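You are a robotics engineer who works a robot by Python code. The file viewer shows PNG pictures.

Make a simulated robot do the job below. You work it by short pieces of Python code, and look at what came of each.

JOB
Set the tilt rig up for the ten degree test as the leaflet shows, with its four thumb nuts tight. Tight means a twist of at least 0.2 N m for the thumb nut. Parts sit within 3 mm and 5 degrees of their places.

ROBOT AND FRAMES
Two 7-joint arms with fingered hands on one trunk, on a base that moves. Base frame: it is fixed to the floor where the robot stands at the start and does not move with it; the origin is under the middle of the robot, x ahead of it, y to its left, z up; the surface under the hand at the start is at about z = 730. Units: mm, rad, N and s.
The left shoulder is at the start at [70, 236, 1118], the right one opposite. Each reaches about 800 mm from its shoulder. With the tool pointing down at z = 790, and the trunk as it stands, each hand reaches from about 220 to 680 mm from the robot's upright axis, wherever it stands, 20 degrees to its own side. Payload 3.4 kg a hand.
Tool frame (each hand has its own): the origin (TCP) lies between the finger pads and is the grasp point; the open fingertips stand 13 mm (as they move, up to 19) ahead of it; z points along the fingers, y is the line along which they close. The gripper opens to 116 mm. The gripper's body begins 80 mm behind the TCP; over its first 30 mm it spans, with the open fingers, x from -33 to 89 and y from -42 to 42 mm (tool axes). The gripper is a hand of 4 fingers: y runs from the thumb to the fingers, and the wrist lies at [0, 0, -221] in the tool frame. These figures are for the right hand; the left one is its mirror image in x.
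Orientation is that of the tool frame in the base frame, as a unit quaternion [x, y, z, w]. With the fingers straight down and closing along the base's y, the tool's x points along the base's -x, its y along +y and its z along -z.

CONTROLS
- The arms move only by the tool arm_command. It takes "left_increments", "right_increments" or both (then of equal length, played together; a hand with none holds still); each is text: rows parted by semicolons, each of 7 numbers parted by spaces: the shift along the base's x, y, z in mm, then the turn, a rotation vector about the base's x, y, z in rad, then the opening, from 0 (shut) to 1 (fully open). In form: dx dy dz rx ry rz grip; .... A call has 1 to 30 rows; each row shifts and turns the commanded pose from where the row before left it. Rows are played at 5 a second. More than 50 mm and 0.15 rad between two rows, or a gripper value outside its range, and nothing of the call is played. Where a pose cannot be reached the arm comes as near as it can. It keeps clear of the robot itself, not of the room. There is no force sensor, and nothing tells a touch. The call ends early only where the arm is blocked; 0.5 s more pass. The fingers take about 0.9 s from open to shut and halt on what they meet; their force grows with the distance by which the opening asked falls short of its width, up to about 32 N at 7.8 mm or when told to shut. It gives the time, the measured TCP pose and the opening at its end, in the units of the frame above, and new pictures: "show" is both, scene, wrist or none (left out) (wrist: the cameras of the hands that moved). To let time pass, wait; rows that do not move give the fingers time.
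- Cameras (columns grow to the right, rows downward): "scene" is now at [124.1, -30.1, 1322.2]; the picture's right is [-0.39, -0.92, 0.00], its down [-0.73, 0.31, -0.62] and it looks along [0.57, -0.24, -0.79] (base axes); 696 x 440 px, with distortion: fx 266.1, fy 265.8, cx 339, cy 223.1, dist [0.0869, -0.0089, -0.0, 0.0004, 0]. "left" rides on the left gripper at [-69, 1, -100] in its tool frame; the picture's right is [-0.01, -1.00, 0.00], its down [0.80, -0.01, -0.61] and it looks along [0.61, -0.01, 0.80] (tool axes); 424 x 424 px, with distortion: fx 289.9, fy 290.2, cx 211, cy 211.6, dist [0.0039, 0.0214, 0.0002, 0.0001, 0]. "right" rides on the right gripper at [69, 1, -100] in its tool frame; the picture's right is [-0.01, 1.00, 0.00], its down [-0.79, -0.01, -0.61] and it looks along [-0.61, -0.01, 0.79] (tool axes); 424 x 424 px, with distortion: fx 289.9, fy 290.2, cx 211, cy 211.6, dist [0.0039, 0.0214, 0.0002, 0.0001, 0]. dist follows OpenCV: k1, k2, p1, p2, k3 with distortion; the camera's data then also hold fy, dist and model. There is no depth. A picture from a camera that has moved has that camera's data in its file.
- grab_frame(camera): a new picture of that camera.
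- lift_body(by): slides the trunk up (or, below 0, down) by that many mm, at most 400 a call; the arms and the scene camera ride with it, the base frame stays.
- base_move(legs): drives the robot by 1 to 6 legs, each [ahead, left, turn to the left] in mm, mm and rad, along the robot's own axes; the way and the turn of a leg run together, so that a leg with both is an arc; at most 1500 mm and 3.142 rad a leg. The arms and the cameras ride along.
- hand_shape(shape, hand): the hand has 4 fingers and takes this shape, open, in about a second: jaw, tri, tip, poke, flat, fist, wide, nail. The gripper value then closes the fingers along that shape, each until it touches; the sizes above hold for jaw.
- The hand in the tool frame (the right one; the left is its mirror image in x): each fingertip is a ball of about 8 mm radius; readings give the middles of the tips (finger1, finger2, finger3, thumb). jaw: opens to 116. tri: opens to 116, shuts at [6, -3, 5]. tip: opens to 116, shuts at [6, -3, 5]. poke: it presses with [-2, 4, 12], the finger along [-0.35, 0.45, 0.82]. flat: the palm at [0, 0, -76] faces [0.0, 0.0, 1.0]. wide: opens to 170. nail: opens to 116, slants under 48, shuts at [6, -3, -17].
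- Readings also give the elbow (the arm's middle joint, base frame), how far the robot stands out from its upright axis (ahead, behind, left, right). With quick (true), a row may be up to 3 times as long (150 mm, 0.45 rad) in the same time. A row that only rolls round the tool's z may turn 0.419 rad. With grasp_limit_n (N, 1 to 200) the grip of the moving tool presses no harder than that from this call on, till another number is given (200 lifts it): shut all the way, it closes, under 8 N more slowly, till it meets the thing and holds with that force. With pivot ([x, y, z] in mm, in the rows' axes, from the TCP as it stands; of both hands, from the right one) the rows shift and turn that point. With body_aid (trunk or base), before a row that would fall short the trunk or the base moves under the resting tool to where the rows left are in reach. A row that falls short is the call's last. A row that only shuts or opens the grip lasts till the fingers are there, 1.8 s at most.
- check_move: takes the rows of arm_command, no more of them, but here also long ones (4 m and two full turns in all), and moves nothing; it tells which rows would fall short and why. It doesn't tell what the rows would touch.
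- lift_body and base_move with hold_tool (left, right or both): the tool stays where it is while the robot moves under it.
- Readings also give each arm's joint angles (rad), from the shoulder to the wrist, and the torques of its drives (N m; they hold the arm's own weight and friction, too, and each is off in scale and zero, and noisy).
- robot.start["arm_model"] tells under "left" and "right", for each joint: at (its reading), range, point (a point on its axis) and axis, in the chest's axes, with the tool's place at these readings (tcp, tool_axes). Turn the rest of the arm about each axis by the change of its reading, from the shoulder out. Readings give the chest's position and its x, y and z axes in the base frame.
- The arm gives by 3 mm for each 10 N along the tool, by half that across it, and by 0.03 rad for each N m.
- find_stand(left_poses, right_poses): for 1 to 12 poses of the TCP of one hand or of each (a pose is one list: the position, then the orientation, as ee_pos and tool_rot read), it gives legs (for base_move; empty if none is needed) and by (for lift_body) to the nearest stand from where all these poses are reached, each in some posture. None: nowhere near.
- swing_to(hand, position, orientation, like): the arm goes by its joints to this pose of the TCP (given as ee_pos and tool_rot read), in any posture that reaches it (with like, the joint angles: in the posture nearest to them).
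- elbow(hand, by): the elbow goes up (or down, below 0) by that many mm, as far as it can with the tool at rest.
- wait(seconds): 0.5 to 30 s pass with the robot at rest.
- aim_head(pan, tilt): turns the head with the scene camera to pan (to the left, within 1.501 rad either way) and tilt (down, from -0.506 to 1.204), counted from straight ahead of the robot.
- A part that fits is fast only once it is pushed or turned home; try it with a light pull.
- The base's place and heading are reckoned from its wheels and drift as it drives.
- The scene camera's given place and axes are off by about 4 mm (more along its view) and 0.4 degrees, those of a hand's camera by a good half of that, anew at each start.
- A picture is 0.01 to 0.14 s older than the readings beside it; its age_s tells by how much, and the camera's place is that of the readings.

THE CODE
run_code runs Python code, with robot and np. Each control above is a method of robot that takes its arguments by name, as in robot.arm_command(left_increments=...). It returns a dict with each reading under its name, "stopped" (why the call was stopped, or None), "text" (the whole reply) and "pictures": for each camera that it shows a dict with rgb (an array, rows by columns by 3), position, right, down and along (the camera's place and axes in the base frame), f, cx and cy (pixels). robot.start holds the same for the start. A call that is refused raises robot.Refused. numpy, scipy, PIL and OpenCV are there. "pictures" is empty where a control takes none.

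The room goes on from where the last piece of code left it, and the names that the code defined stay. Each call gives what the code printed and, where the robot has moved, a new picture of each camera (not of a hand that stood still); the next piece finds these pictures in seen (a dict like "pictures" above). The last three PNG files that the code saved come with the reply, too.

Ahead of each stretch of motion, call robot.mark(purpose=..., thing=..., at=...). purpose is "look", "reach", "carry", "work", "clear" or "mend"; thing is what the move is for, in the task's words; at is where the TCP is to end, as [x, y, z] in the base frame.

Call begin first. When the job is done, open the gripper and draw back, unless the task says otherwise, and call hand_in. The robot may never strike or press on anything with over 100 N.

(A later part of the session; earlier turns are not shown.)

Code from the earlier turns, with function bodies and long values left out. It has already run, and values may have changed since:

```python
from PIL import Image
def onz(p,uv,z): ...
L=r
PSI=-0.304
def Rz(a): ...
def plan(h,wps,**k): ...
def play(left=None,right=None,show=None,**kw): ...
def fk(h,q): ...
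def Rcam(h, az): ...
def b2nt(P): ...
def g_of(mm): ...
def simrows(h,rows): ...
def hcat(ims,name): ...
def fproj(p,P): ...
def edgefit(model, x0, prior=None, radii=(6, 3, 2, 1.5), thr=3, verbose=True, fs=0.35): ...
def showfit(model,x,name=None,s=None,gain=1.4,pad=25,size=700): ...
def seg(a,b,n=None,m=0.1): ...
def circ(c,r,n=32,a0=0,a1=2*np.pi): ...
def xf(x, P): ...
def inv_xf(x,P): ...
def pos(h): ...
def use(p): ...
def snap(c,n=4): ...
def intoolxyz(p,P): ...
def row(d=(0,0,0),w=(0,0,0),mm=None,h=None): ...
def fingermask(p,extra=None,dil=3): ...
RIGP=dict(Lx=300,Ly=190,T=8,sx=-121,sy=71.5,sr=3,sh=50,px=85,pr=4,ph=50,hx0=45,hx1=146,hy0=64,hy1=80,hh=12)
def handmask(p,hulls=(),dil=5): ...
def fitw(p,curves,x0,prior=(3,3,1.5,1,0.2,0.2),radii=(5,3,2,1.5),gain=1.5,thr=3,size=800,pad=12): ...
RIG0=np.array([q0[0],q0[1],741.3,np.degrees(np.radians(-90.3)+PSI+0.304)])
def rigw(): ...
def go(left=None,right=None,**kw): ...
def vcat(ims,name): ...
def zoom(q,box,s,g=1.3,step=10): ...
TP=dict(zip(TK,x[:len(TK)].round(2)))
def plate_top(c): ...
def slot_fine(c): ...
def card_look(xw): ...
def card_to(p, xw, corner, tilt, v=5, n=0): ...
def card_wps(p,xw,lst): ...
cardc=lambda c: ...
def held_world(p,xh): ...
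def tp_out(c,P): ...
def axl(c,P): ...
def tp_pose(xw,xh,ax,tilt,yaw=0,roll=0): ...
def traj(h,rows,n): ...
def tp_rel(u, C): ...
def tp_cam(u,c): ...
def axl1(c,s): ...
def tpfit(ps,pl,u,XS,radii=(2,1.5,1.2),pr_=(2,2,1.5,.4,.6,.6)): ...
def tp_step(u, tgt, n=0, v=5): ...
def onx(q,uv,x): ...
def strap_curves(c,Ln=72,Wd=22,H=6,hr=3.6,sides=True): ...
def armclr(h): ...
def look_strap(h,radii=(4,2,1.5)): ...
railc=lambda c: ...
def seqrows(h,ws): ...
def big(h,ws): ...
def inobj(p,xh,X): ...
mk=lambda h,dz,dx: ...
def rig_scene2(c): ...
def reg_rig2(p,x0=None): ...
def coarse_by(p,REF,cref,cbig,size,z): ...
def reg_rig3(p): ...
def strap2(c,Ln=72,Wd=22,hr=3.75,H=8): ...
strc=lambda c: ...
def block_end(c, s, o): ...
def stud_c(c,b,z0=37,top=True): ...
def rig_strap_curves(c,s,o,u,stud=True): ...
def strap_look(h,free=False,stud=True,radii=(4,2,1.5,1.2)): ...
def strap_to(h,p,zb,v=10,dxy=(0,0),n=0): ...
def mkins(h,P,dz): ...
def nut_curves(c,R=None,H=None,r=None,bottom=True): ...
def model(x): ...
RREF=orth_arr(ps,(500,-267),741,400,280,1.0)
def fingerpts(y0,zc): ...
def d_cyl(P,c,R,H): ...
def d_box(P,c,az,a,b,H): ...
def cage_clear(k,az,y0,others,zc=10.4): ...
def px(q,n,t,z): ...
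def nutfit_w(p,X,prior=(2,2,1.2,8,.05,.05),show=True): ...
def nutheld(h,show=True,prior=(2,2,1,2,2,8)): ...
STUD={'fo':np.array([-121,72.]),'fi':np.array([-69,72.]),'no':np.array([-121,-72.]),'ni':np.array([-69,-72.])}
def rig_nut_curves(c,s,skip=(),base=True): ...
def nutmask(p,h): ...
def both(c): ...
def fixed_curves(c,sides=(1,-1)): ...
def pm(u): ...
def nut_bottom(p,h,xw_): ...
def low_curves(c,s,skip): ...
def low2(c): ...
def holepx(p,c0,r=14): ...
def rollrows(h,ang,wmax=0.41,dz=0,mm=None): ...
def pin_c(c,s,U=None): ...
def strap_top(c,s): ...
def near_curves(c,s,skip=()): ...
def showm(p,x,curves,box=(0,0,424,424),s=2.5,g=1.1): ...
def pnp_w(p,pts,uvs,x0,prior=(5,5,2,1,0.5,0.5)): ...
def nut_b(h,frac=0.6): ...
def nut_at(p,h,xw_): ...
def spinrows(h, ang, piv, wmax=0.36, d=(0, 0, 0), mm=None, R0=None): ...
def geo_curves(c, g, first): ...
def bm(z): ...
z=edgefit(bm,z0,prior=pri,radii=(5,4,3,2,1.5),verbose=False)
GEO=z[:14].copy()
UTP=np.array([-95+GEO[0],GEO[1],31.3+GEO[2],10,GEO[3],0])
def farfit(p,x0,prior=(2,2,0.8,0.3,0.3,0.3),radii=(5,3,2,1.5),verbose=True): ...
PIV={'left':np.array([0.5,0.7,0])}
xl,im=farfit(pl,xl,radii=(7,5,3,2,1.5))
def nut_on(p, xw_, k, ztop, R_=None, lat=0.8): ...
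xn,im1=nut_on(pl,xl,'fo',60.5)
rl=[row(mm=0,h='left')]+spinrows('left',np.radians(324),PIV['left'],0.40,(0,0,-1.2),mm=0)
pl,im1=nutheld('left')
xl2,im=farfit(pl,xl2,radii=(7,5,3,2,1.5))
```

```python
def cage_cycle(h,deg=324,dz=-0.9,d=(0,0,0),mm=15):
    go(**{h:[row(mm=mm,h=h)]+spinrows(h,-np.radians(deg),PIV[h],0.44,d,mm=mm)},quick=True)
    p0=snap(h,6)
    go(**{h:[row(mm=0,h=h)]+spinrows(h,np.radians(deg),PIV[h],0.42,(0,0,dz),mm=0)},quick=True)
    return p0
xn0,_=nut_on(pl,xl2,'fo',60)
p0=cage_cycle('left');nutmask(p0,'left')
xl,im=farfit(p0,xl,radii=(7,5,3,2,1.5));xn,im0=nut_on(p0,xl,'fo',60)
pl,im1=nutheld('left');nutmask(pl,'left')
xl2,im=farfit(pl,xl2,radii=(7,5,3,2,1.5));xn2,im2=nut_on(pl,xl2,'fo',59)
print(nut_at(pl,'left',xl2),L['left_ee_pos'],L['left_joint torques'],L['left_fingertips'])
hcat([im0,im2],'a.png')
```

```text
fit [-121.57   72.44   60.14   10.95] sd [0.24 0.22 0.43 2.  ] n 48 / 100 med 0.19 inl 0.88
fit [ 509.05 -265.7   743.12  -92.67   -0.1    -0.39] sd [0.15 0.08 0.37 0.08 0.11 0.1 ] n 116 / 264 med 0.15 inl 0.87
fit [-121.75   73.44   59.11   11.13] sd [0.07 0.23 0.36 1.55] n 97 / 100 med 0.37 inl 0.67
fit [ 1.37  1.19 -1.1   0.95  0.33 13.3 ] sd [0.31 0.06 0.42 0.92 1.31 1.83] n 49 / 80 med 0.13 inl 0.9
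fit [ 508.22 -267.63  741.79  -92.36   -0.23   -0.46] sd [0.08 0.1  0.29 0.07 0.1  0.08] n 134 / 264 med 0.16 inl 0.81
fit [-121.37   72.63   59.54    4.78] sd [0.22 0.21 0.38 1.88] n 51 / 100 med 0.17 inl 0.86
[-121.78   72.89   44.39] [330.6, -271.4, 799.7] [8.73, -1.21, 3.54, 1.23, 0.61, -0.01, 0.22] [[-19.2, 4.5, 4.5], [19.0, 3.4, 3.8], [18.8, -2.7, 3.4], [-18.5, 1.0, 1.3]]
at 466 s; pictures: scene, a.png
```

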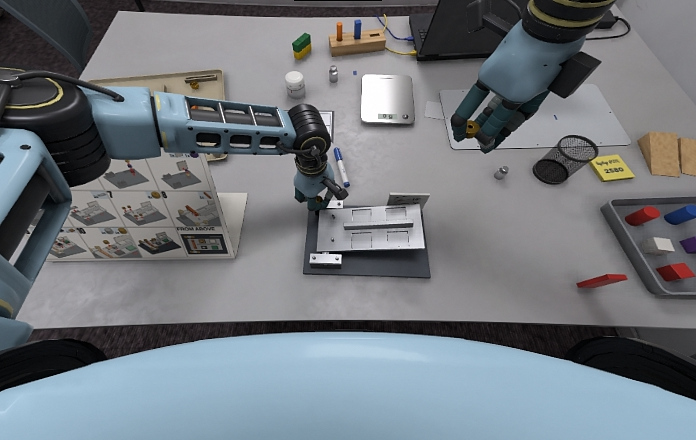

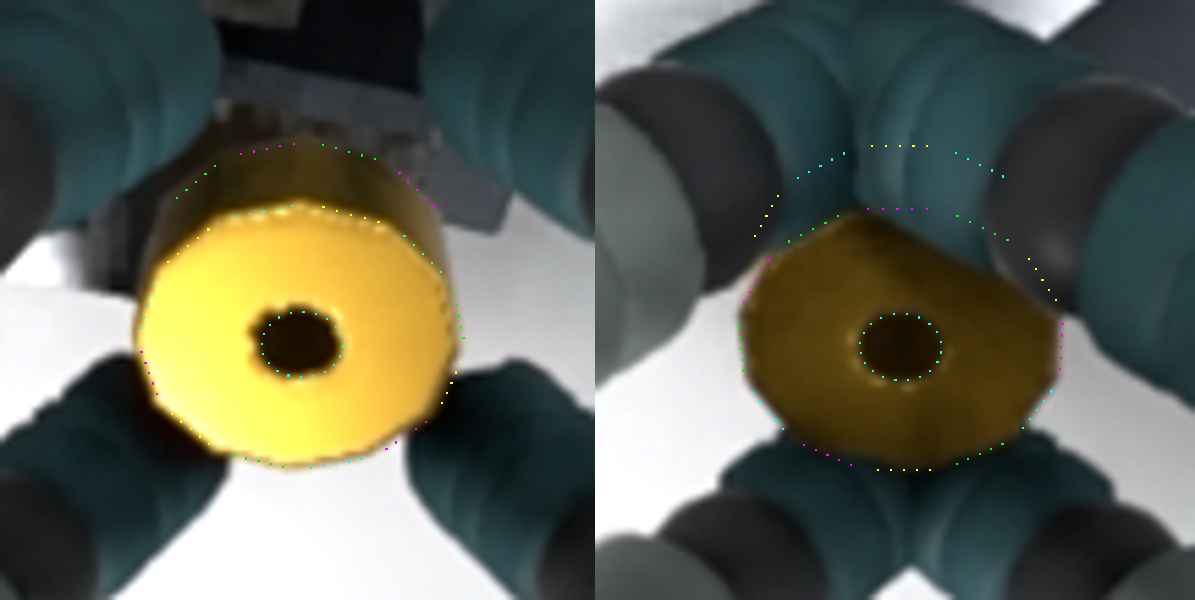

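```python
def far_meas(ztop):
    global pl,xl2
    pl,im1=nutheld('left');nutmask(pl,'left')
    xl2,im=farfit(pl,xl2,radii=(7,5,3,2,1.5));xn2,im2=nut_on(pl,xl2,'fo',ztop,lat=0.15)
    print(nut_at(pl,'left',xl2),L['left_ee_pos'],L['left_joint torques'],L['left_fingertips']);return im2
xn2,_=nut_on(pl,xl2,'fo',59,lat=0.15)
p0=cage_cycle('left',dz=-0.7)
im2=far_meas(58.5)
hcat([im2],'a.png')
```

```text
fit [-121.23   72.42   59.83    4.73] sd [0.1  0.1  0.2  2.01] n 49 / 100 med 0.2 inl 0.9
fit [ 0.99  0.65 -0.96  0.57 -0.39  5.87] sd [0.67 0.19 0.92 1.92 1.94 7.19] n 14 / 80 med 0.66 inl 0.43
fit [ 506.61 -262.86  741.77  -93.66   -0.79   -0.87] sd [0.23 0.2  0.51 0.14 0.25 0.1 ] n 53 / 264 med 0.15 inl 0.92
fit [-121.37   72.2    56.97   28.75] sd [0.13 0.13 0.32 3.28] n 18 / 100 med 0.39 inl 0.67
[-122.78   83.83   49.46] [340.7, -274.8, 801.5] [-4.85, -6.93, -2.88, 12.59, 6.39, 2.07, -0.73] [[-19.4, 16.4, 8.6], [19.0, 0.0, 0.2], [18.8, -4.5, 4.3], [-17.9, 15.0, -7.0]]
at 479 s; pictures: scene, right, left, a.png
```

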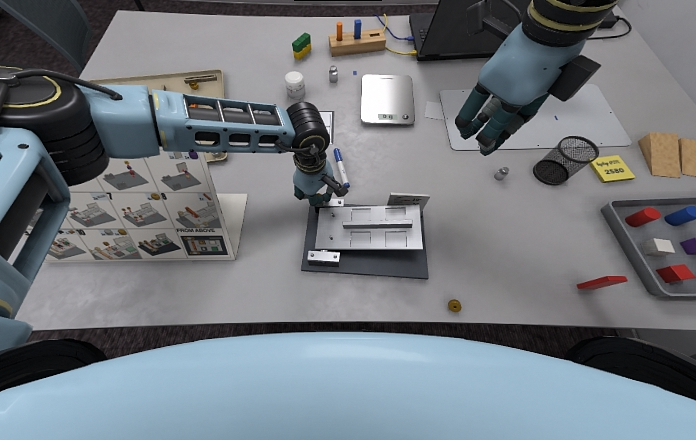

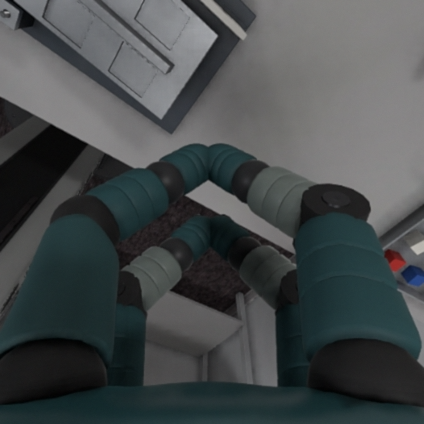

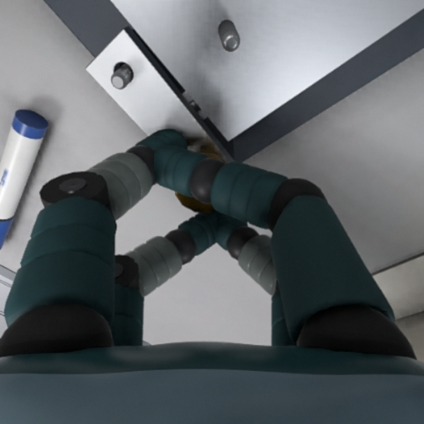

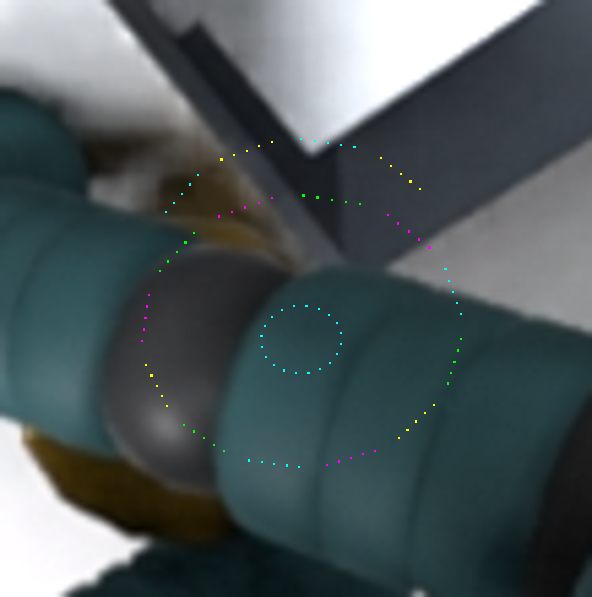

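```python
print(L['text'][:300])
robot.mark(purpose="mend",thing="thumb nut",at=[float(v) for v in pos('left')])
play(left=[row(mm=30,h='left')]*2)
print(L['left_ee_pos'],L['left_joint torques'],L['left_fingertips'],L['left_joint angles'])
pl=snap('left',6);ps=snap('scene',6)
hcat([Image.fromarray(pl['rgb']).resize((700,700),Image.LANCZOS),zoom(ps,(280,165,480,330),5,1.0)],'a.png')
```

```text
clock: 479.2
left_ee_pos: [340.7, -274.8, 801.5]
left_tool_rot: [0.978, 0.208, 0.012, 0.007]
left_finger_gap: 0.0
left_shape: jaw
left_fingertips: [[-19.4, 16.4, 8.6], [19.0, 0.0, 0.2], [18.8, -4.5, 4.3], [-17.9, 15.0, -7.0]]
left_joint angles: [1.466, 0.349, -1.922, 1.524, -1.695, 1.171, -2.644]
le
[334.5, -271.5, 799.6] [4.52, -2.62, 1.63, 5.66, 2.55, 0.57, -0.17] [[-19.8, 28.7, 5.4], [18.9, 23.0, 4.6], [18.7, -22.8, 3.3], [-18.4, -22.5, 5.4]] [1.459, 0.342, -1.925, 1.518, -1.681, 1.176, -2.663]
at 481 s; pictures: scene, left, a.png
```

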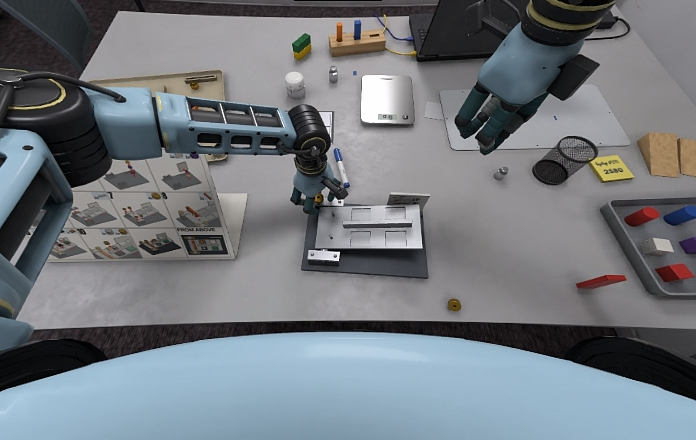

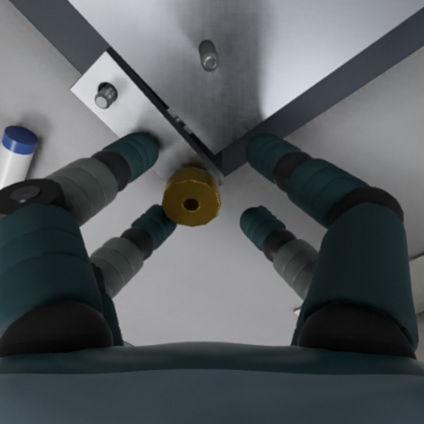

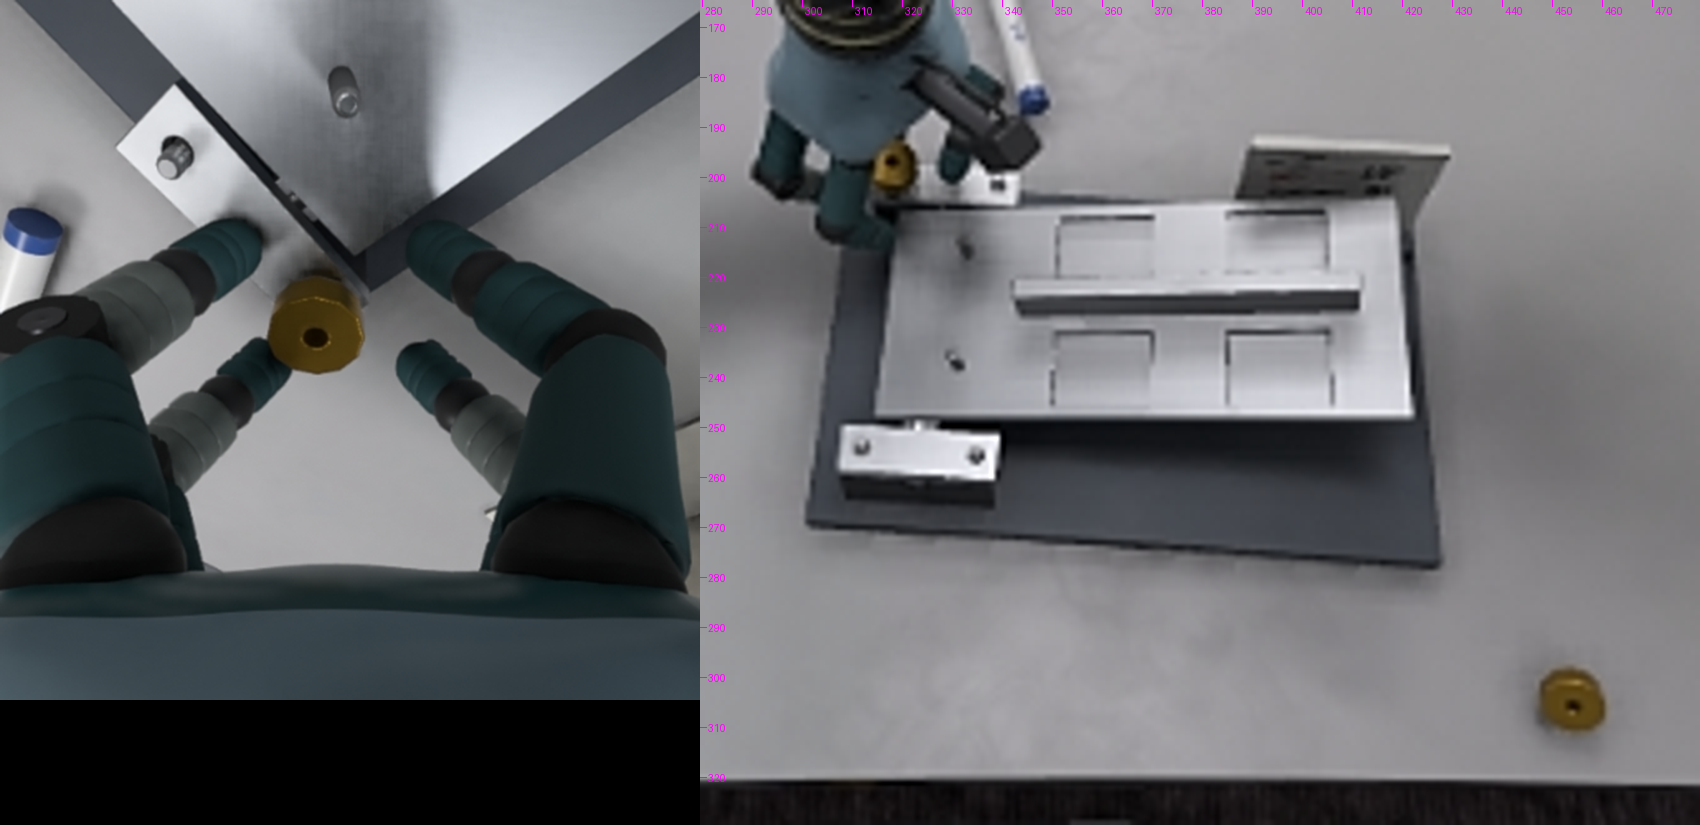

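```python
play(left=[row((0,0,5),mm=34,h='left'),row((0,0,8),mm=36,h='left'),row((0,0,7),mm=36,h='left')])
print(L['left_ee_pos'],L['left_joint torques'],L['left_fingertips'],L['left_joint angles'])
pl=snap('left',6);ps=snap('scene',6)
hcat([Image.fromarray(pl['rgb']).resize((800,800),Image.LANCZOS),zoom(ps,(280,165,480,330),5,1.0)],'a.png')
```

```text
[330.0, -271.9, 817.6] [10.12, 0.46, 4.15, 1.14, 0.38, 0.1, 0.19] [[-18.7, 25.0, 2.8], [19.2, 25.7, 4.6], [18.8, -26.5, 3.6], [-18.2, -25.6, 4.6]] [1.489, 0.354, -1.906, 1.552, -1.653, 1.213, -2.67]
at 482 s; pictures: scene, left, a.png
```

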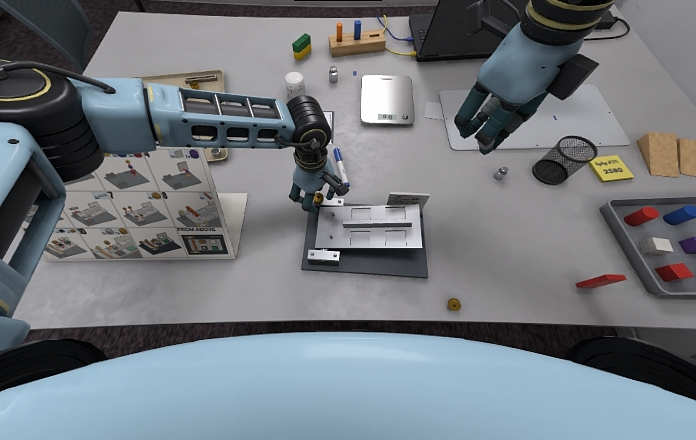

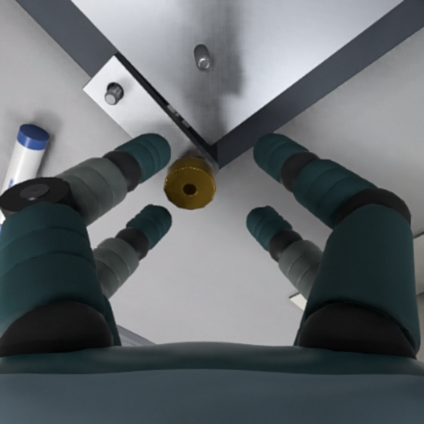

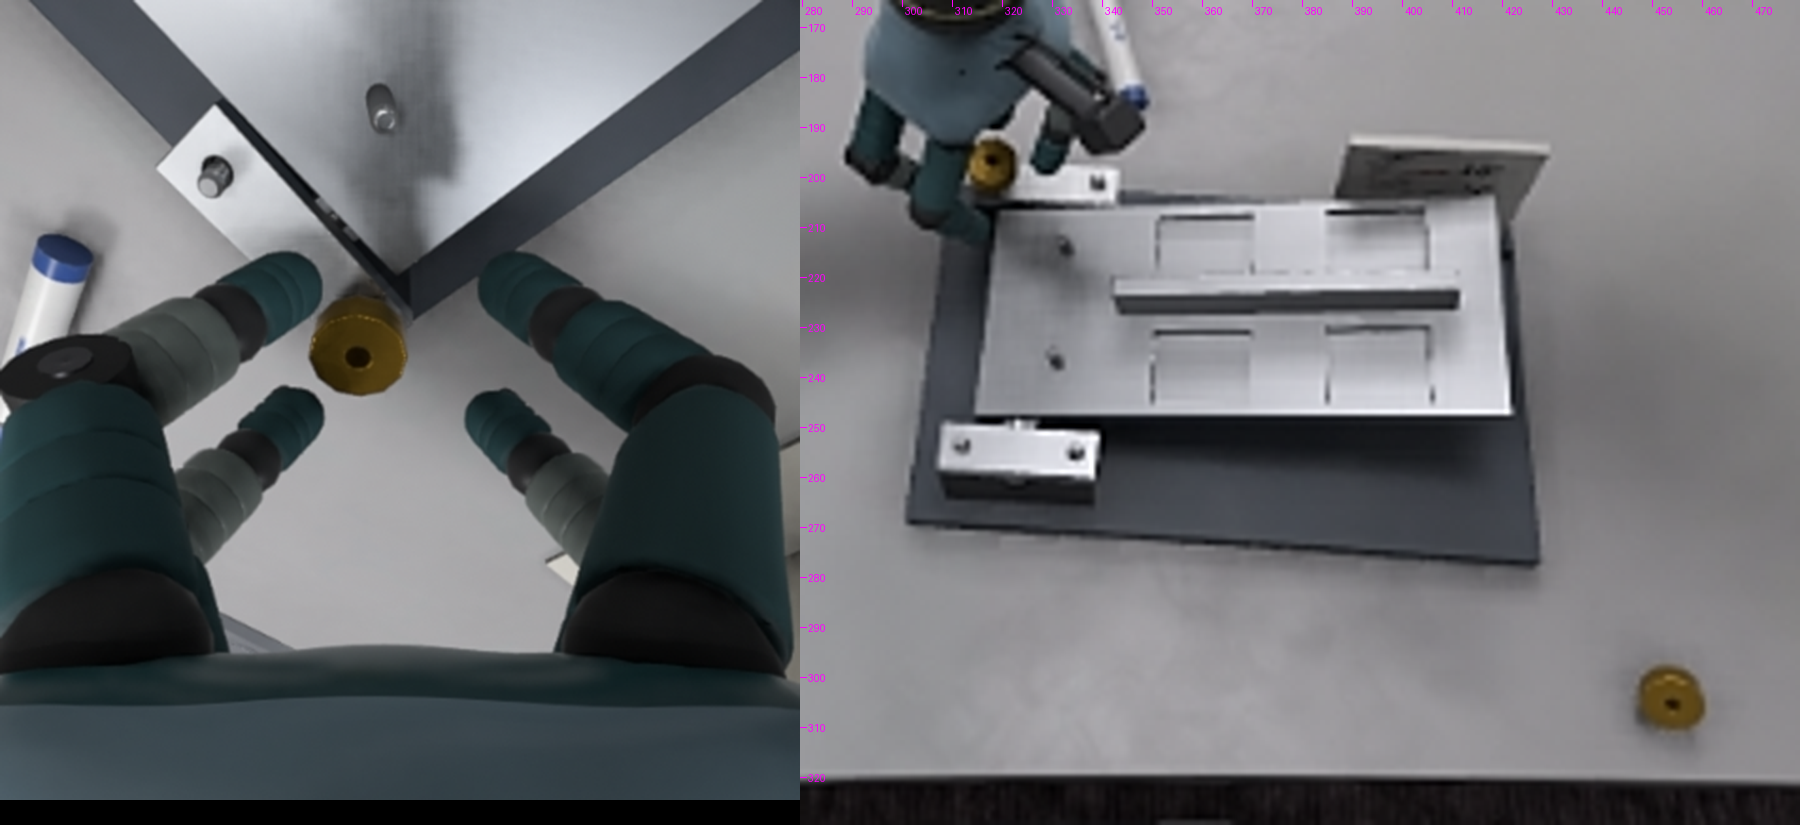

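```python
ps=snap('scene',12)
mp=coarse_by(ps,RREF,(500,-267),(510,-260),640,741);d=Rz(np.radians(RIG0[3])).apply([100,0,0]);c=mp(*RIG0[:2]);e=mp(*(RIG0[:2]+d[:2]))-c
x0=np.r_[c,741.3,np.degrees(np.arctan2(e[1],e[0]))];print(x0)
def rig_scene3(c):
    a_,b_=RIGP['Lx']/2,RIGP['Ly']/2
    return [seg([-a_,-b_,-10],[a_,-b_,-10],50,0.02),seg([-a_,-b_,0],[-a_,30,0],30,0.03),seg([a_,-b_,0],[a_,0,0],20,0.03)]
xs,im=fitw(ps,rig_scene3,x0,prior=(5,5,0.3,2,0.01,0.01),radii=(4,3,2,1.5),gain=1.2)
print(b2nt(onz(ps,(454.3,304.5),743)),b2nt(ps['position']))
pr=snap('right',6)
hcat([im,zoom(ps,(440,290,470,320),20,1.3,5),Image.fromarray(pr['rgb'])],'a.png')
```

```text
match 0.89 2.0
[ 514.66 -265.09  741.3   -94.14]
fit [ 515.46 -265.19  741.46  -94.2    -0.     -0.  ] sd [0.2  0.22 0.28 0.12 0.01 0.01] n 100 / 100 med 0.12 inl 1.0
[[ 349.28 -454.81  743.  ]] [ 243.66 -199.42 1361.47]
at 482 s; pictures: a.png
```

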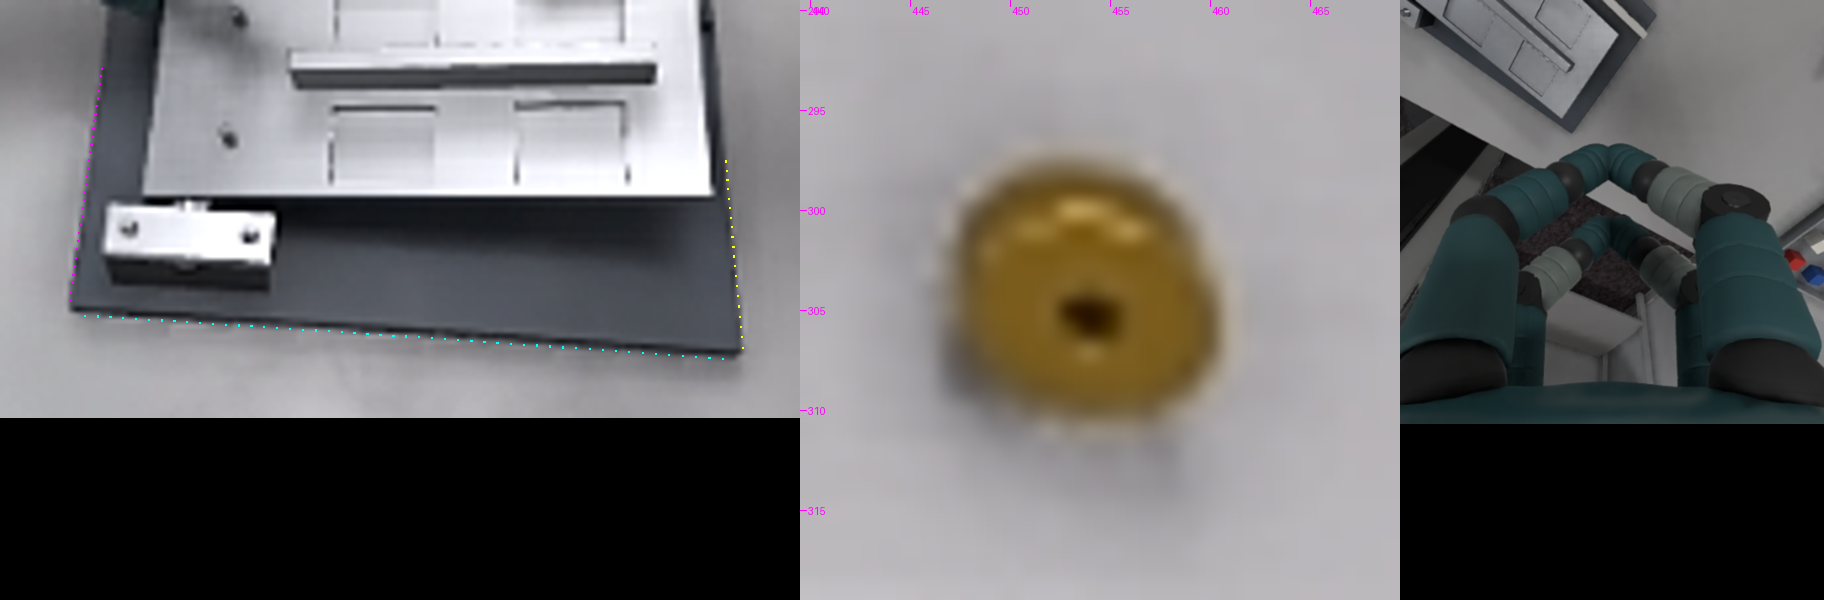

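```python
RIG_old=RIG0.copy();RIG0=np.array([515.46,-265.19,741.3,-94.2]);RIG=RIG0.copy();xw=np.r_[RIG,0,0]
pl=snap('left',8);nutmask(pl,'left');handmask(pl,[circ([0,0,0],30,12)[:,:2]+[189,186]],dil=4)
so=np.array([-95.27,72.58,43.75])
hcat([zoom(pl,(70,20,260,215),6,1.0)],'b.png')
xi=pnp_w(pl,[so+[36,-10.8,0],so+[36,10.8,0],[*STUD['fi'],52.7],tp_rel(UTP,[[TP['x0'],55,0]])[0]],[(114.5,53.5),(83,89),(112,98),(217,145)],np.r_[RIG+[0,0,1,0],0,0])
xl2,im=farfit(pl,xi,radii=(4,3,2,1.5));xn2,im2=nut_on(pl,xl2,'fo',58.8,lat=0.3)
vcat([im,im2],'a.png')
```

```text
fit [ 514.56 -266.83  745.48  -94.4    -0.23   -0.75] sd [0.1  0.11 0.34 0.07 0.1  0.1 ] n 151 / 264 med 0.26 inl 0.7
fit [-121.34   73.04   58.45   23.26] sd [0.15 0.15 0.31 1.4 ] n 100 / 100 med 0.22 inl 0.86
at 482 s; pictures: b.png, a.png
```

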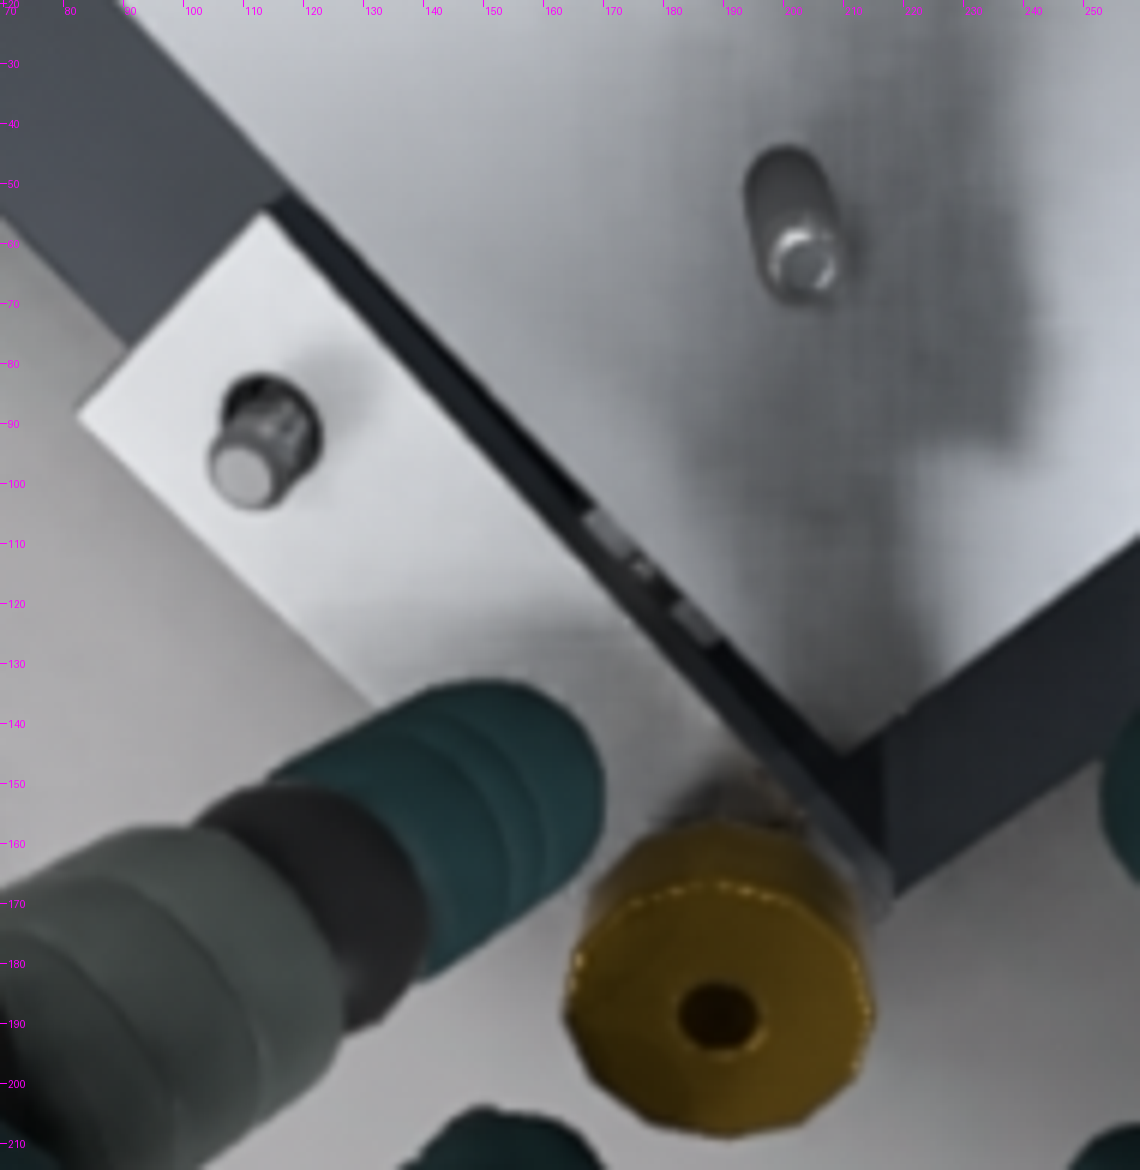

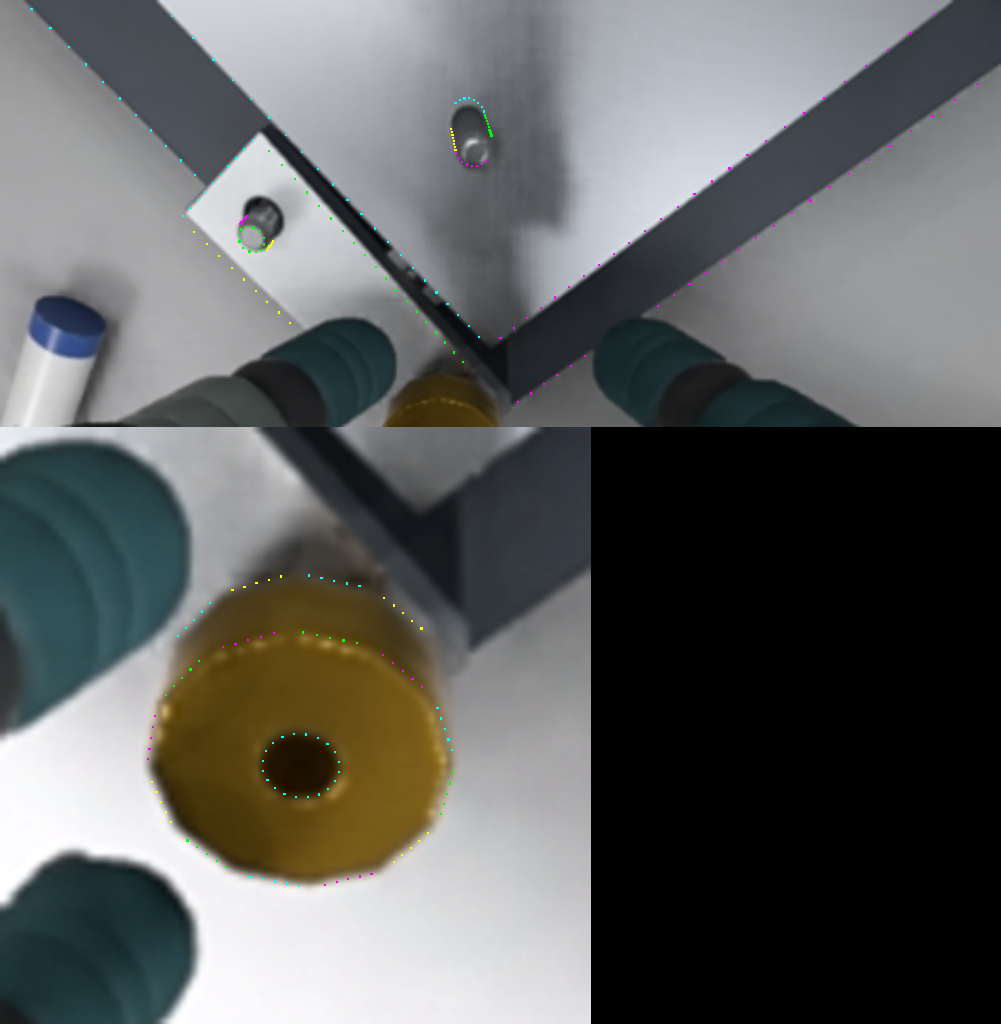

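```python
def geofit(p,x0,g0,gp,xp=(2,2,0.7,0.4,0.3,0.3),radii=(5,4,3,2,1.5),curves=None):
    cf=curves or (lambda c,g:geo_curves(c,g,False));cc=inv_xf(x0,p['position']);n=len(g0)
    mdl=lambda z:[(p,xf(z[n:],C)) for C in cf(cc,z[:n])]
    z=edgefit(mdl,np.r_[g0,x0],prior=np.r_[gp,xp],radii=radii)
    def m2(z):
        o=[]
        for q,C in mdl(z):
            uv=fproj(q,C);k=(uv>0).all(1)&(uv<423).all(1);ij=np.clip(uv.round().astype(int),0,423);o.append((q,C,k&~q['mask'][ij[:,1],ij[:,0]]))
        return o
    return z[:n],z[n:],showfit(m2,z,None,gain=1.0,size=1100,pad=8)[0]
g0=GEO.copy();g0[5]-=1.3
gp=np.array([0.4,1.5,0.05,0.4, 1,1.5,0.05,1.5, 0.5,0.5,0.05, .05,.05,.05])
x0=pnp_w(pl,[so+[36,-12.1,0],so+[36,9.5,0],[*STUD['fi'],52.7],tp_rel(UTP,[[TP['x0'],55,0]])[0]],[(113.5,54.3),(82,88.7),(110,98.5),(210,145.5)],np.r_[RIG+[0,0,1,0],0,0],prior=(5,5,0.5,1,0.3,0.3))
g1,xl2,im=geofit(pl,x0,g0,gp)
xn2,im2=nut_on(pl,xl2,'fo',58.8,lat=0.3)
vcat([im,im2],'a.png')
```

```text
fit [  -1.02    1.38   -1.06   -0.12    0.08   -0.44   -0.26    0.19   -0.21    0.34    1.71   -0.32    0.12    1.21  516.   -266.4   741.85  -94.22   -0.02   -0.08] sd [0.17 0.2  0.05 0.12 0.23 0.18 0.05 0.21 0.24 0.19 0.05 0.05 0.04 0.05 0.21 0.15 0.4  0.11 0.16 0.15] n 178 / 264 med 0.08 inl 0.94
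fit [-121.53   72.62   59.6    -8.41] sd [0.13 0.14 0.28 1.47] n 102 / 105 med 0.18 inl 0.85
at 482 s; pictures: a.png
```

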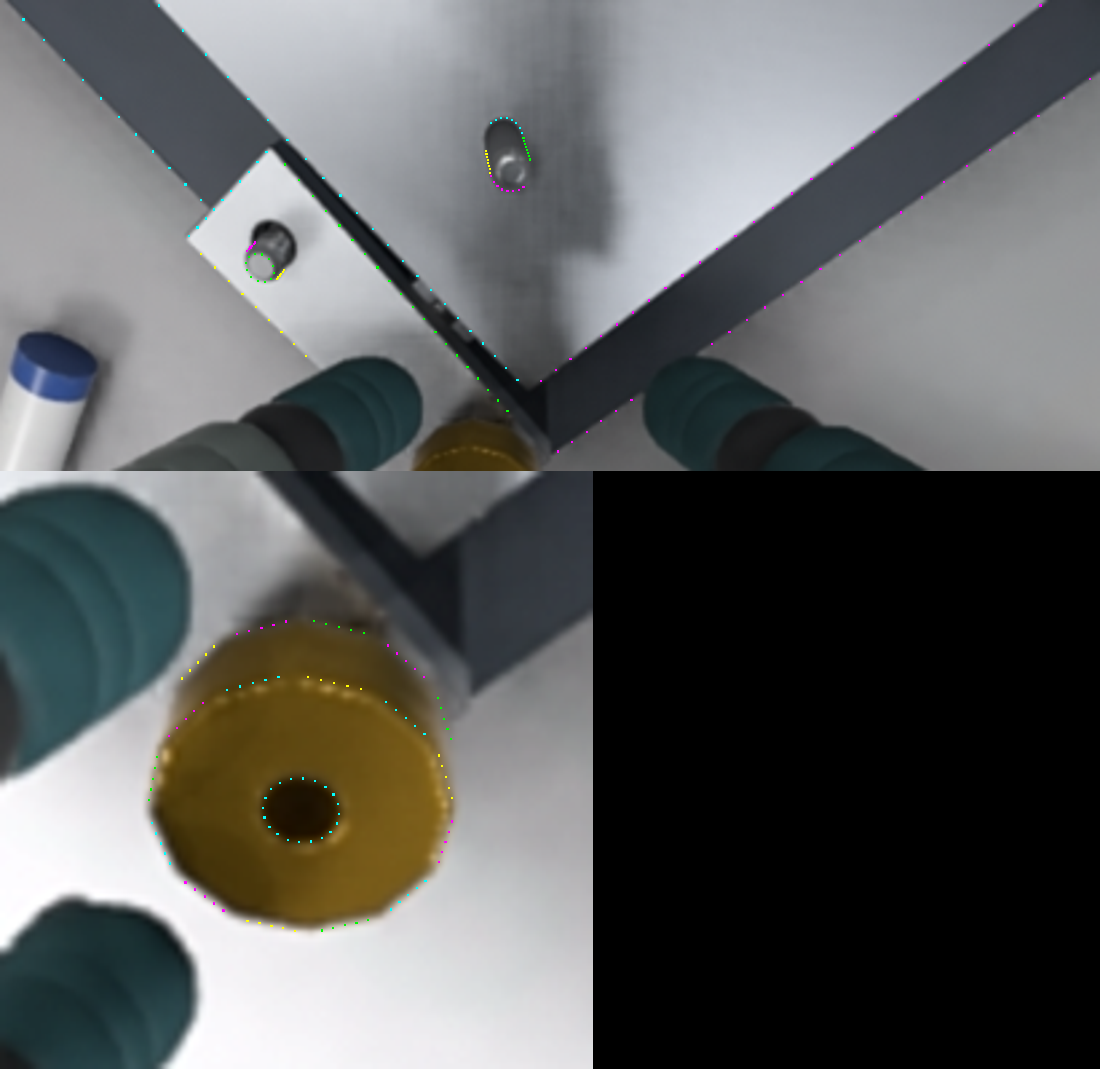

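```python
GEO=g1.copy();UTP=np.array([-95+GEO[0],GEO[1],31.3+GEO[2],10,GEO[3],0])
STUD['fo']=np.array([-121.3,72.4]);STUD['fi']=np.array([-69.3,72.4])
use(pl);X=xf(xl2,[[*xn2[:2],59.6]])[0]
az=-27.8;R=Rcam('left',np.radians(az)+PSI)
NPI={'left':np.array([-18.3,0.6,0.8]),'right':np.array([17.9,-0.2,0.5])}
P=X-R.apply(NPI['left'])
rl=plan('left',[dict(p=P+[0,0,14],R=R,g=g_of(36))],wmax=0.3)
simrows('left',rl)
robot.mark(purpose="reach",thing="thumb nut",at=[float(v) for v in P])
go(rl,quick=True)
pl=snap('left',6);pl['mask']=fingermask(pl,dil=2)
Xn=b2nt(X);XN,im=nutfit_w(pl,np.r_[Xn,0],prior=(2,2,0.8,8,.05,.05))
print(intoolxyz(pl,xf(XN,[[0,0,0]])[0]),Xn,L['left_joint torques'])
hcat([Image.fromarray(pl['rgb']).resize((700,700),Image.LANCZOS),im],'a.png')
```

```text
left rows 8 err 0.0/0.000 clr 100 q [ 1.44  0.4  -1.86  1.58 -1.7   1.23 -0.83] elb [ 458.  116. 1141.]
fit [ 597.73 -149.95  800.41   19.04   -0.     -0.  ] sd [0.12 0.1  0.34 1.47 0.05 0.05] n 95 / 95 med 0.33 inl 0.74
[-17.43   0.4   17.13] [ 597.39 -150.45  801.25] [9.24, 0.53, 4.06, 1.32, 0.26, 0.03, 0.24]
at 484 s; pictures: scene, left, a.png
```

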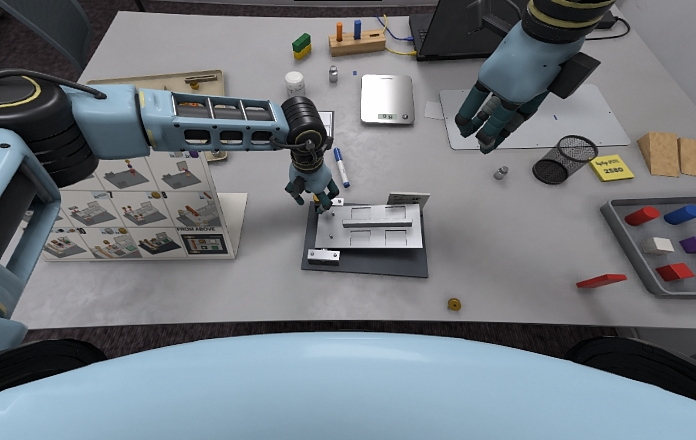

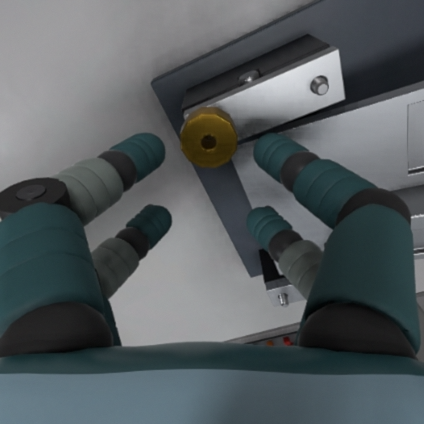

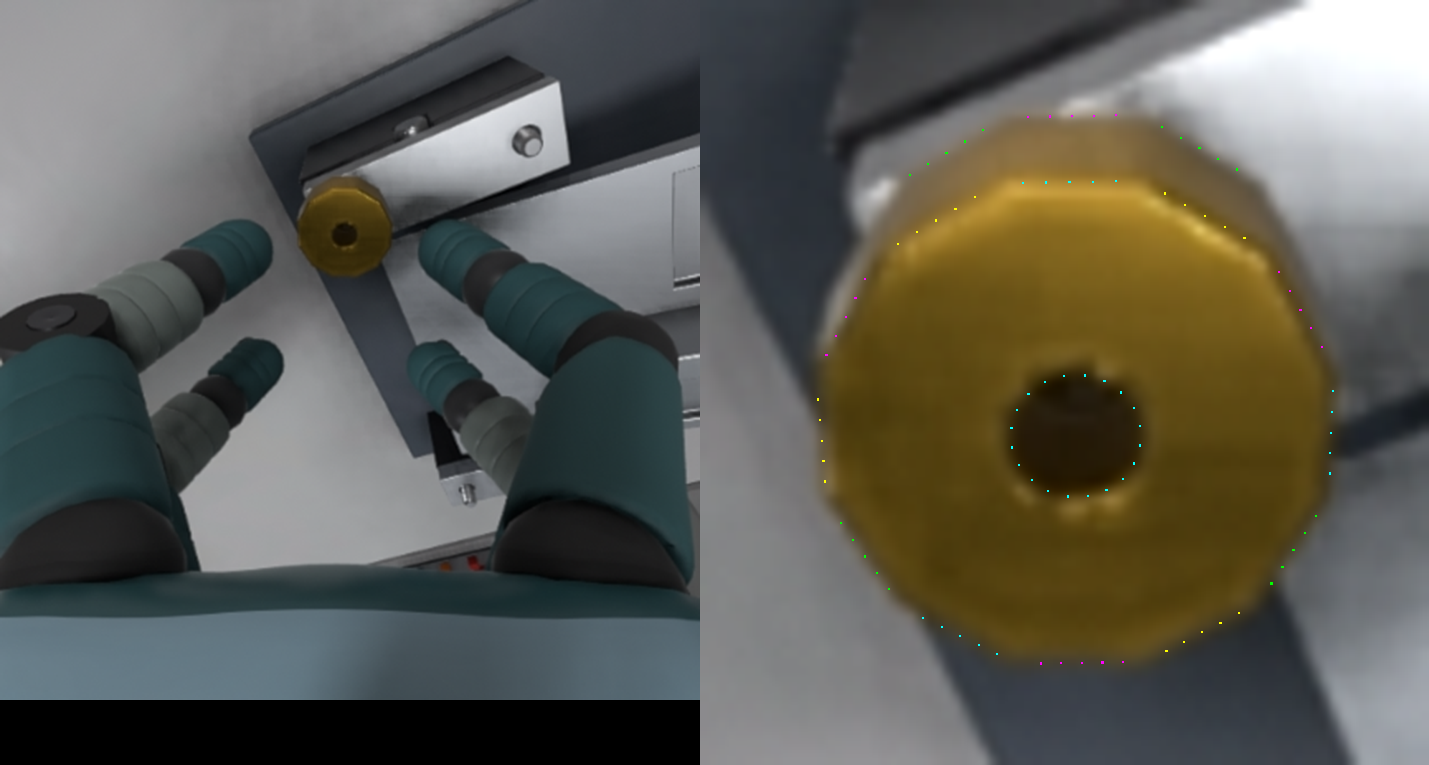

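```python
def wrench(h,tau,tau0,piv,q=None):
    # load that the hand puts on the part: force (tool axes, N) and moment about the tool point piv (N m)
    q=L[h+'_joint angles'] if q is None else q;pp,RR,pts,ax=fk(h,q);c=pp+RR@np.array(piv,float)
    J=np.array([np.r_[RR.T@np.cross(a,(c-p)/1000),RR.T@a] for p,a in zip(np.array(pts)[:7],ax)])
    sd=np.array([.7,.7,.5,.5,.15,.15,.03]);A=np.vstack([J/sd[:,None],np.diag([1/30,1/30,1/30,1/.15,1/.15,1/2])])
    w=np.linalg.lstsq(A,np.r_[(np.array(tau)-tau0)/sd,np.zeros(6)],rcond=None)[0];return w
tq=lambda h:np.array(L[h+'_joint torques'])
print(wrench('left',[-4.85,-6.93,-2.88,12.59,6.39,2.07,-0.73],np.array([9.5,-0.3,3.8,1.2,.3,.05,.23]),[0,0,0],[1.466,0.349,-1.922,1.524,-1.695,1.171,-2.644]))
X=xf(XN,[[0,0,0]])[0];use(pl)
go(plan('left',[dict(p=X-R.apply(NPI['left']+[0,0,0.5]),R=R,g=g_of(34),v=7)]))
t0=tq('left');print(t0,L['left_fingertips'])
p0=snap('left',6);p0['mask']=fingermask(p0,dil=2);XN,im=nutfit_w(p0,XN,prior=(2,2,0.8,8,.05,.05));print(intoolxyz(p0,xf(XN,[[0,0,0]])[0]))
hcat([Image.fromarray(p0['rgb']).resize((700,700),Image.LANCZOS),im],'a.png')
```

```text
[-22.15 -23.     5.81   0.01  -0.12   0.96]
[ 9.91  0.54  3.73  1.34  0.26 -0.05  0.21] [[-19.0, 24.6, 3.6], [18.3, 25.1, 4.8], [18.8, -26.5, 3.6], [-18.7, -24.9, 5.3]]
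fit [ 596.81 -147.73  799.29   17.22   -0.     -0.  ] sd [0.11 0.09 0.25 1.18 0.05 0.05] n 95 / 95 med 0.23 inl 0.79
[-17.51   1.35   1.03]
at 485 s; pictures: scene, left, a.png
```

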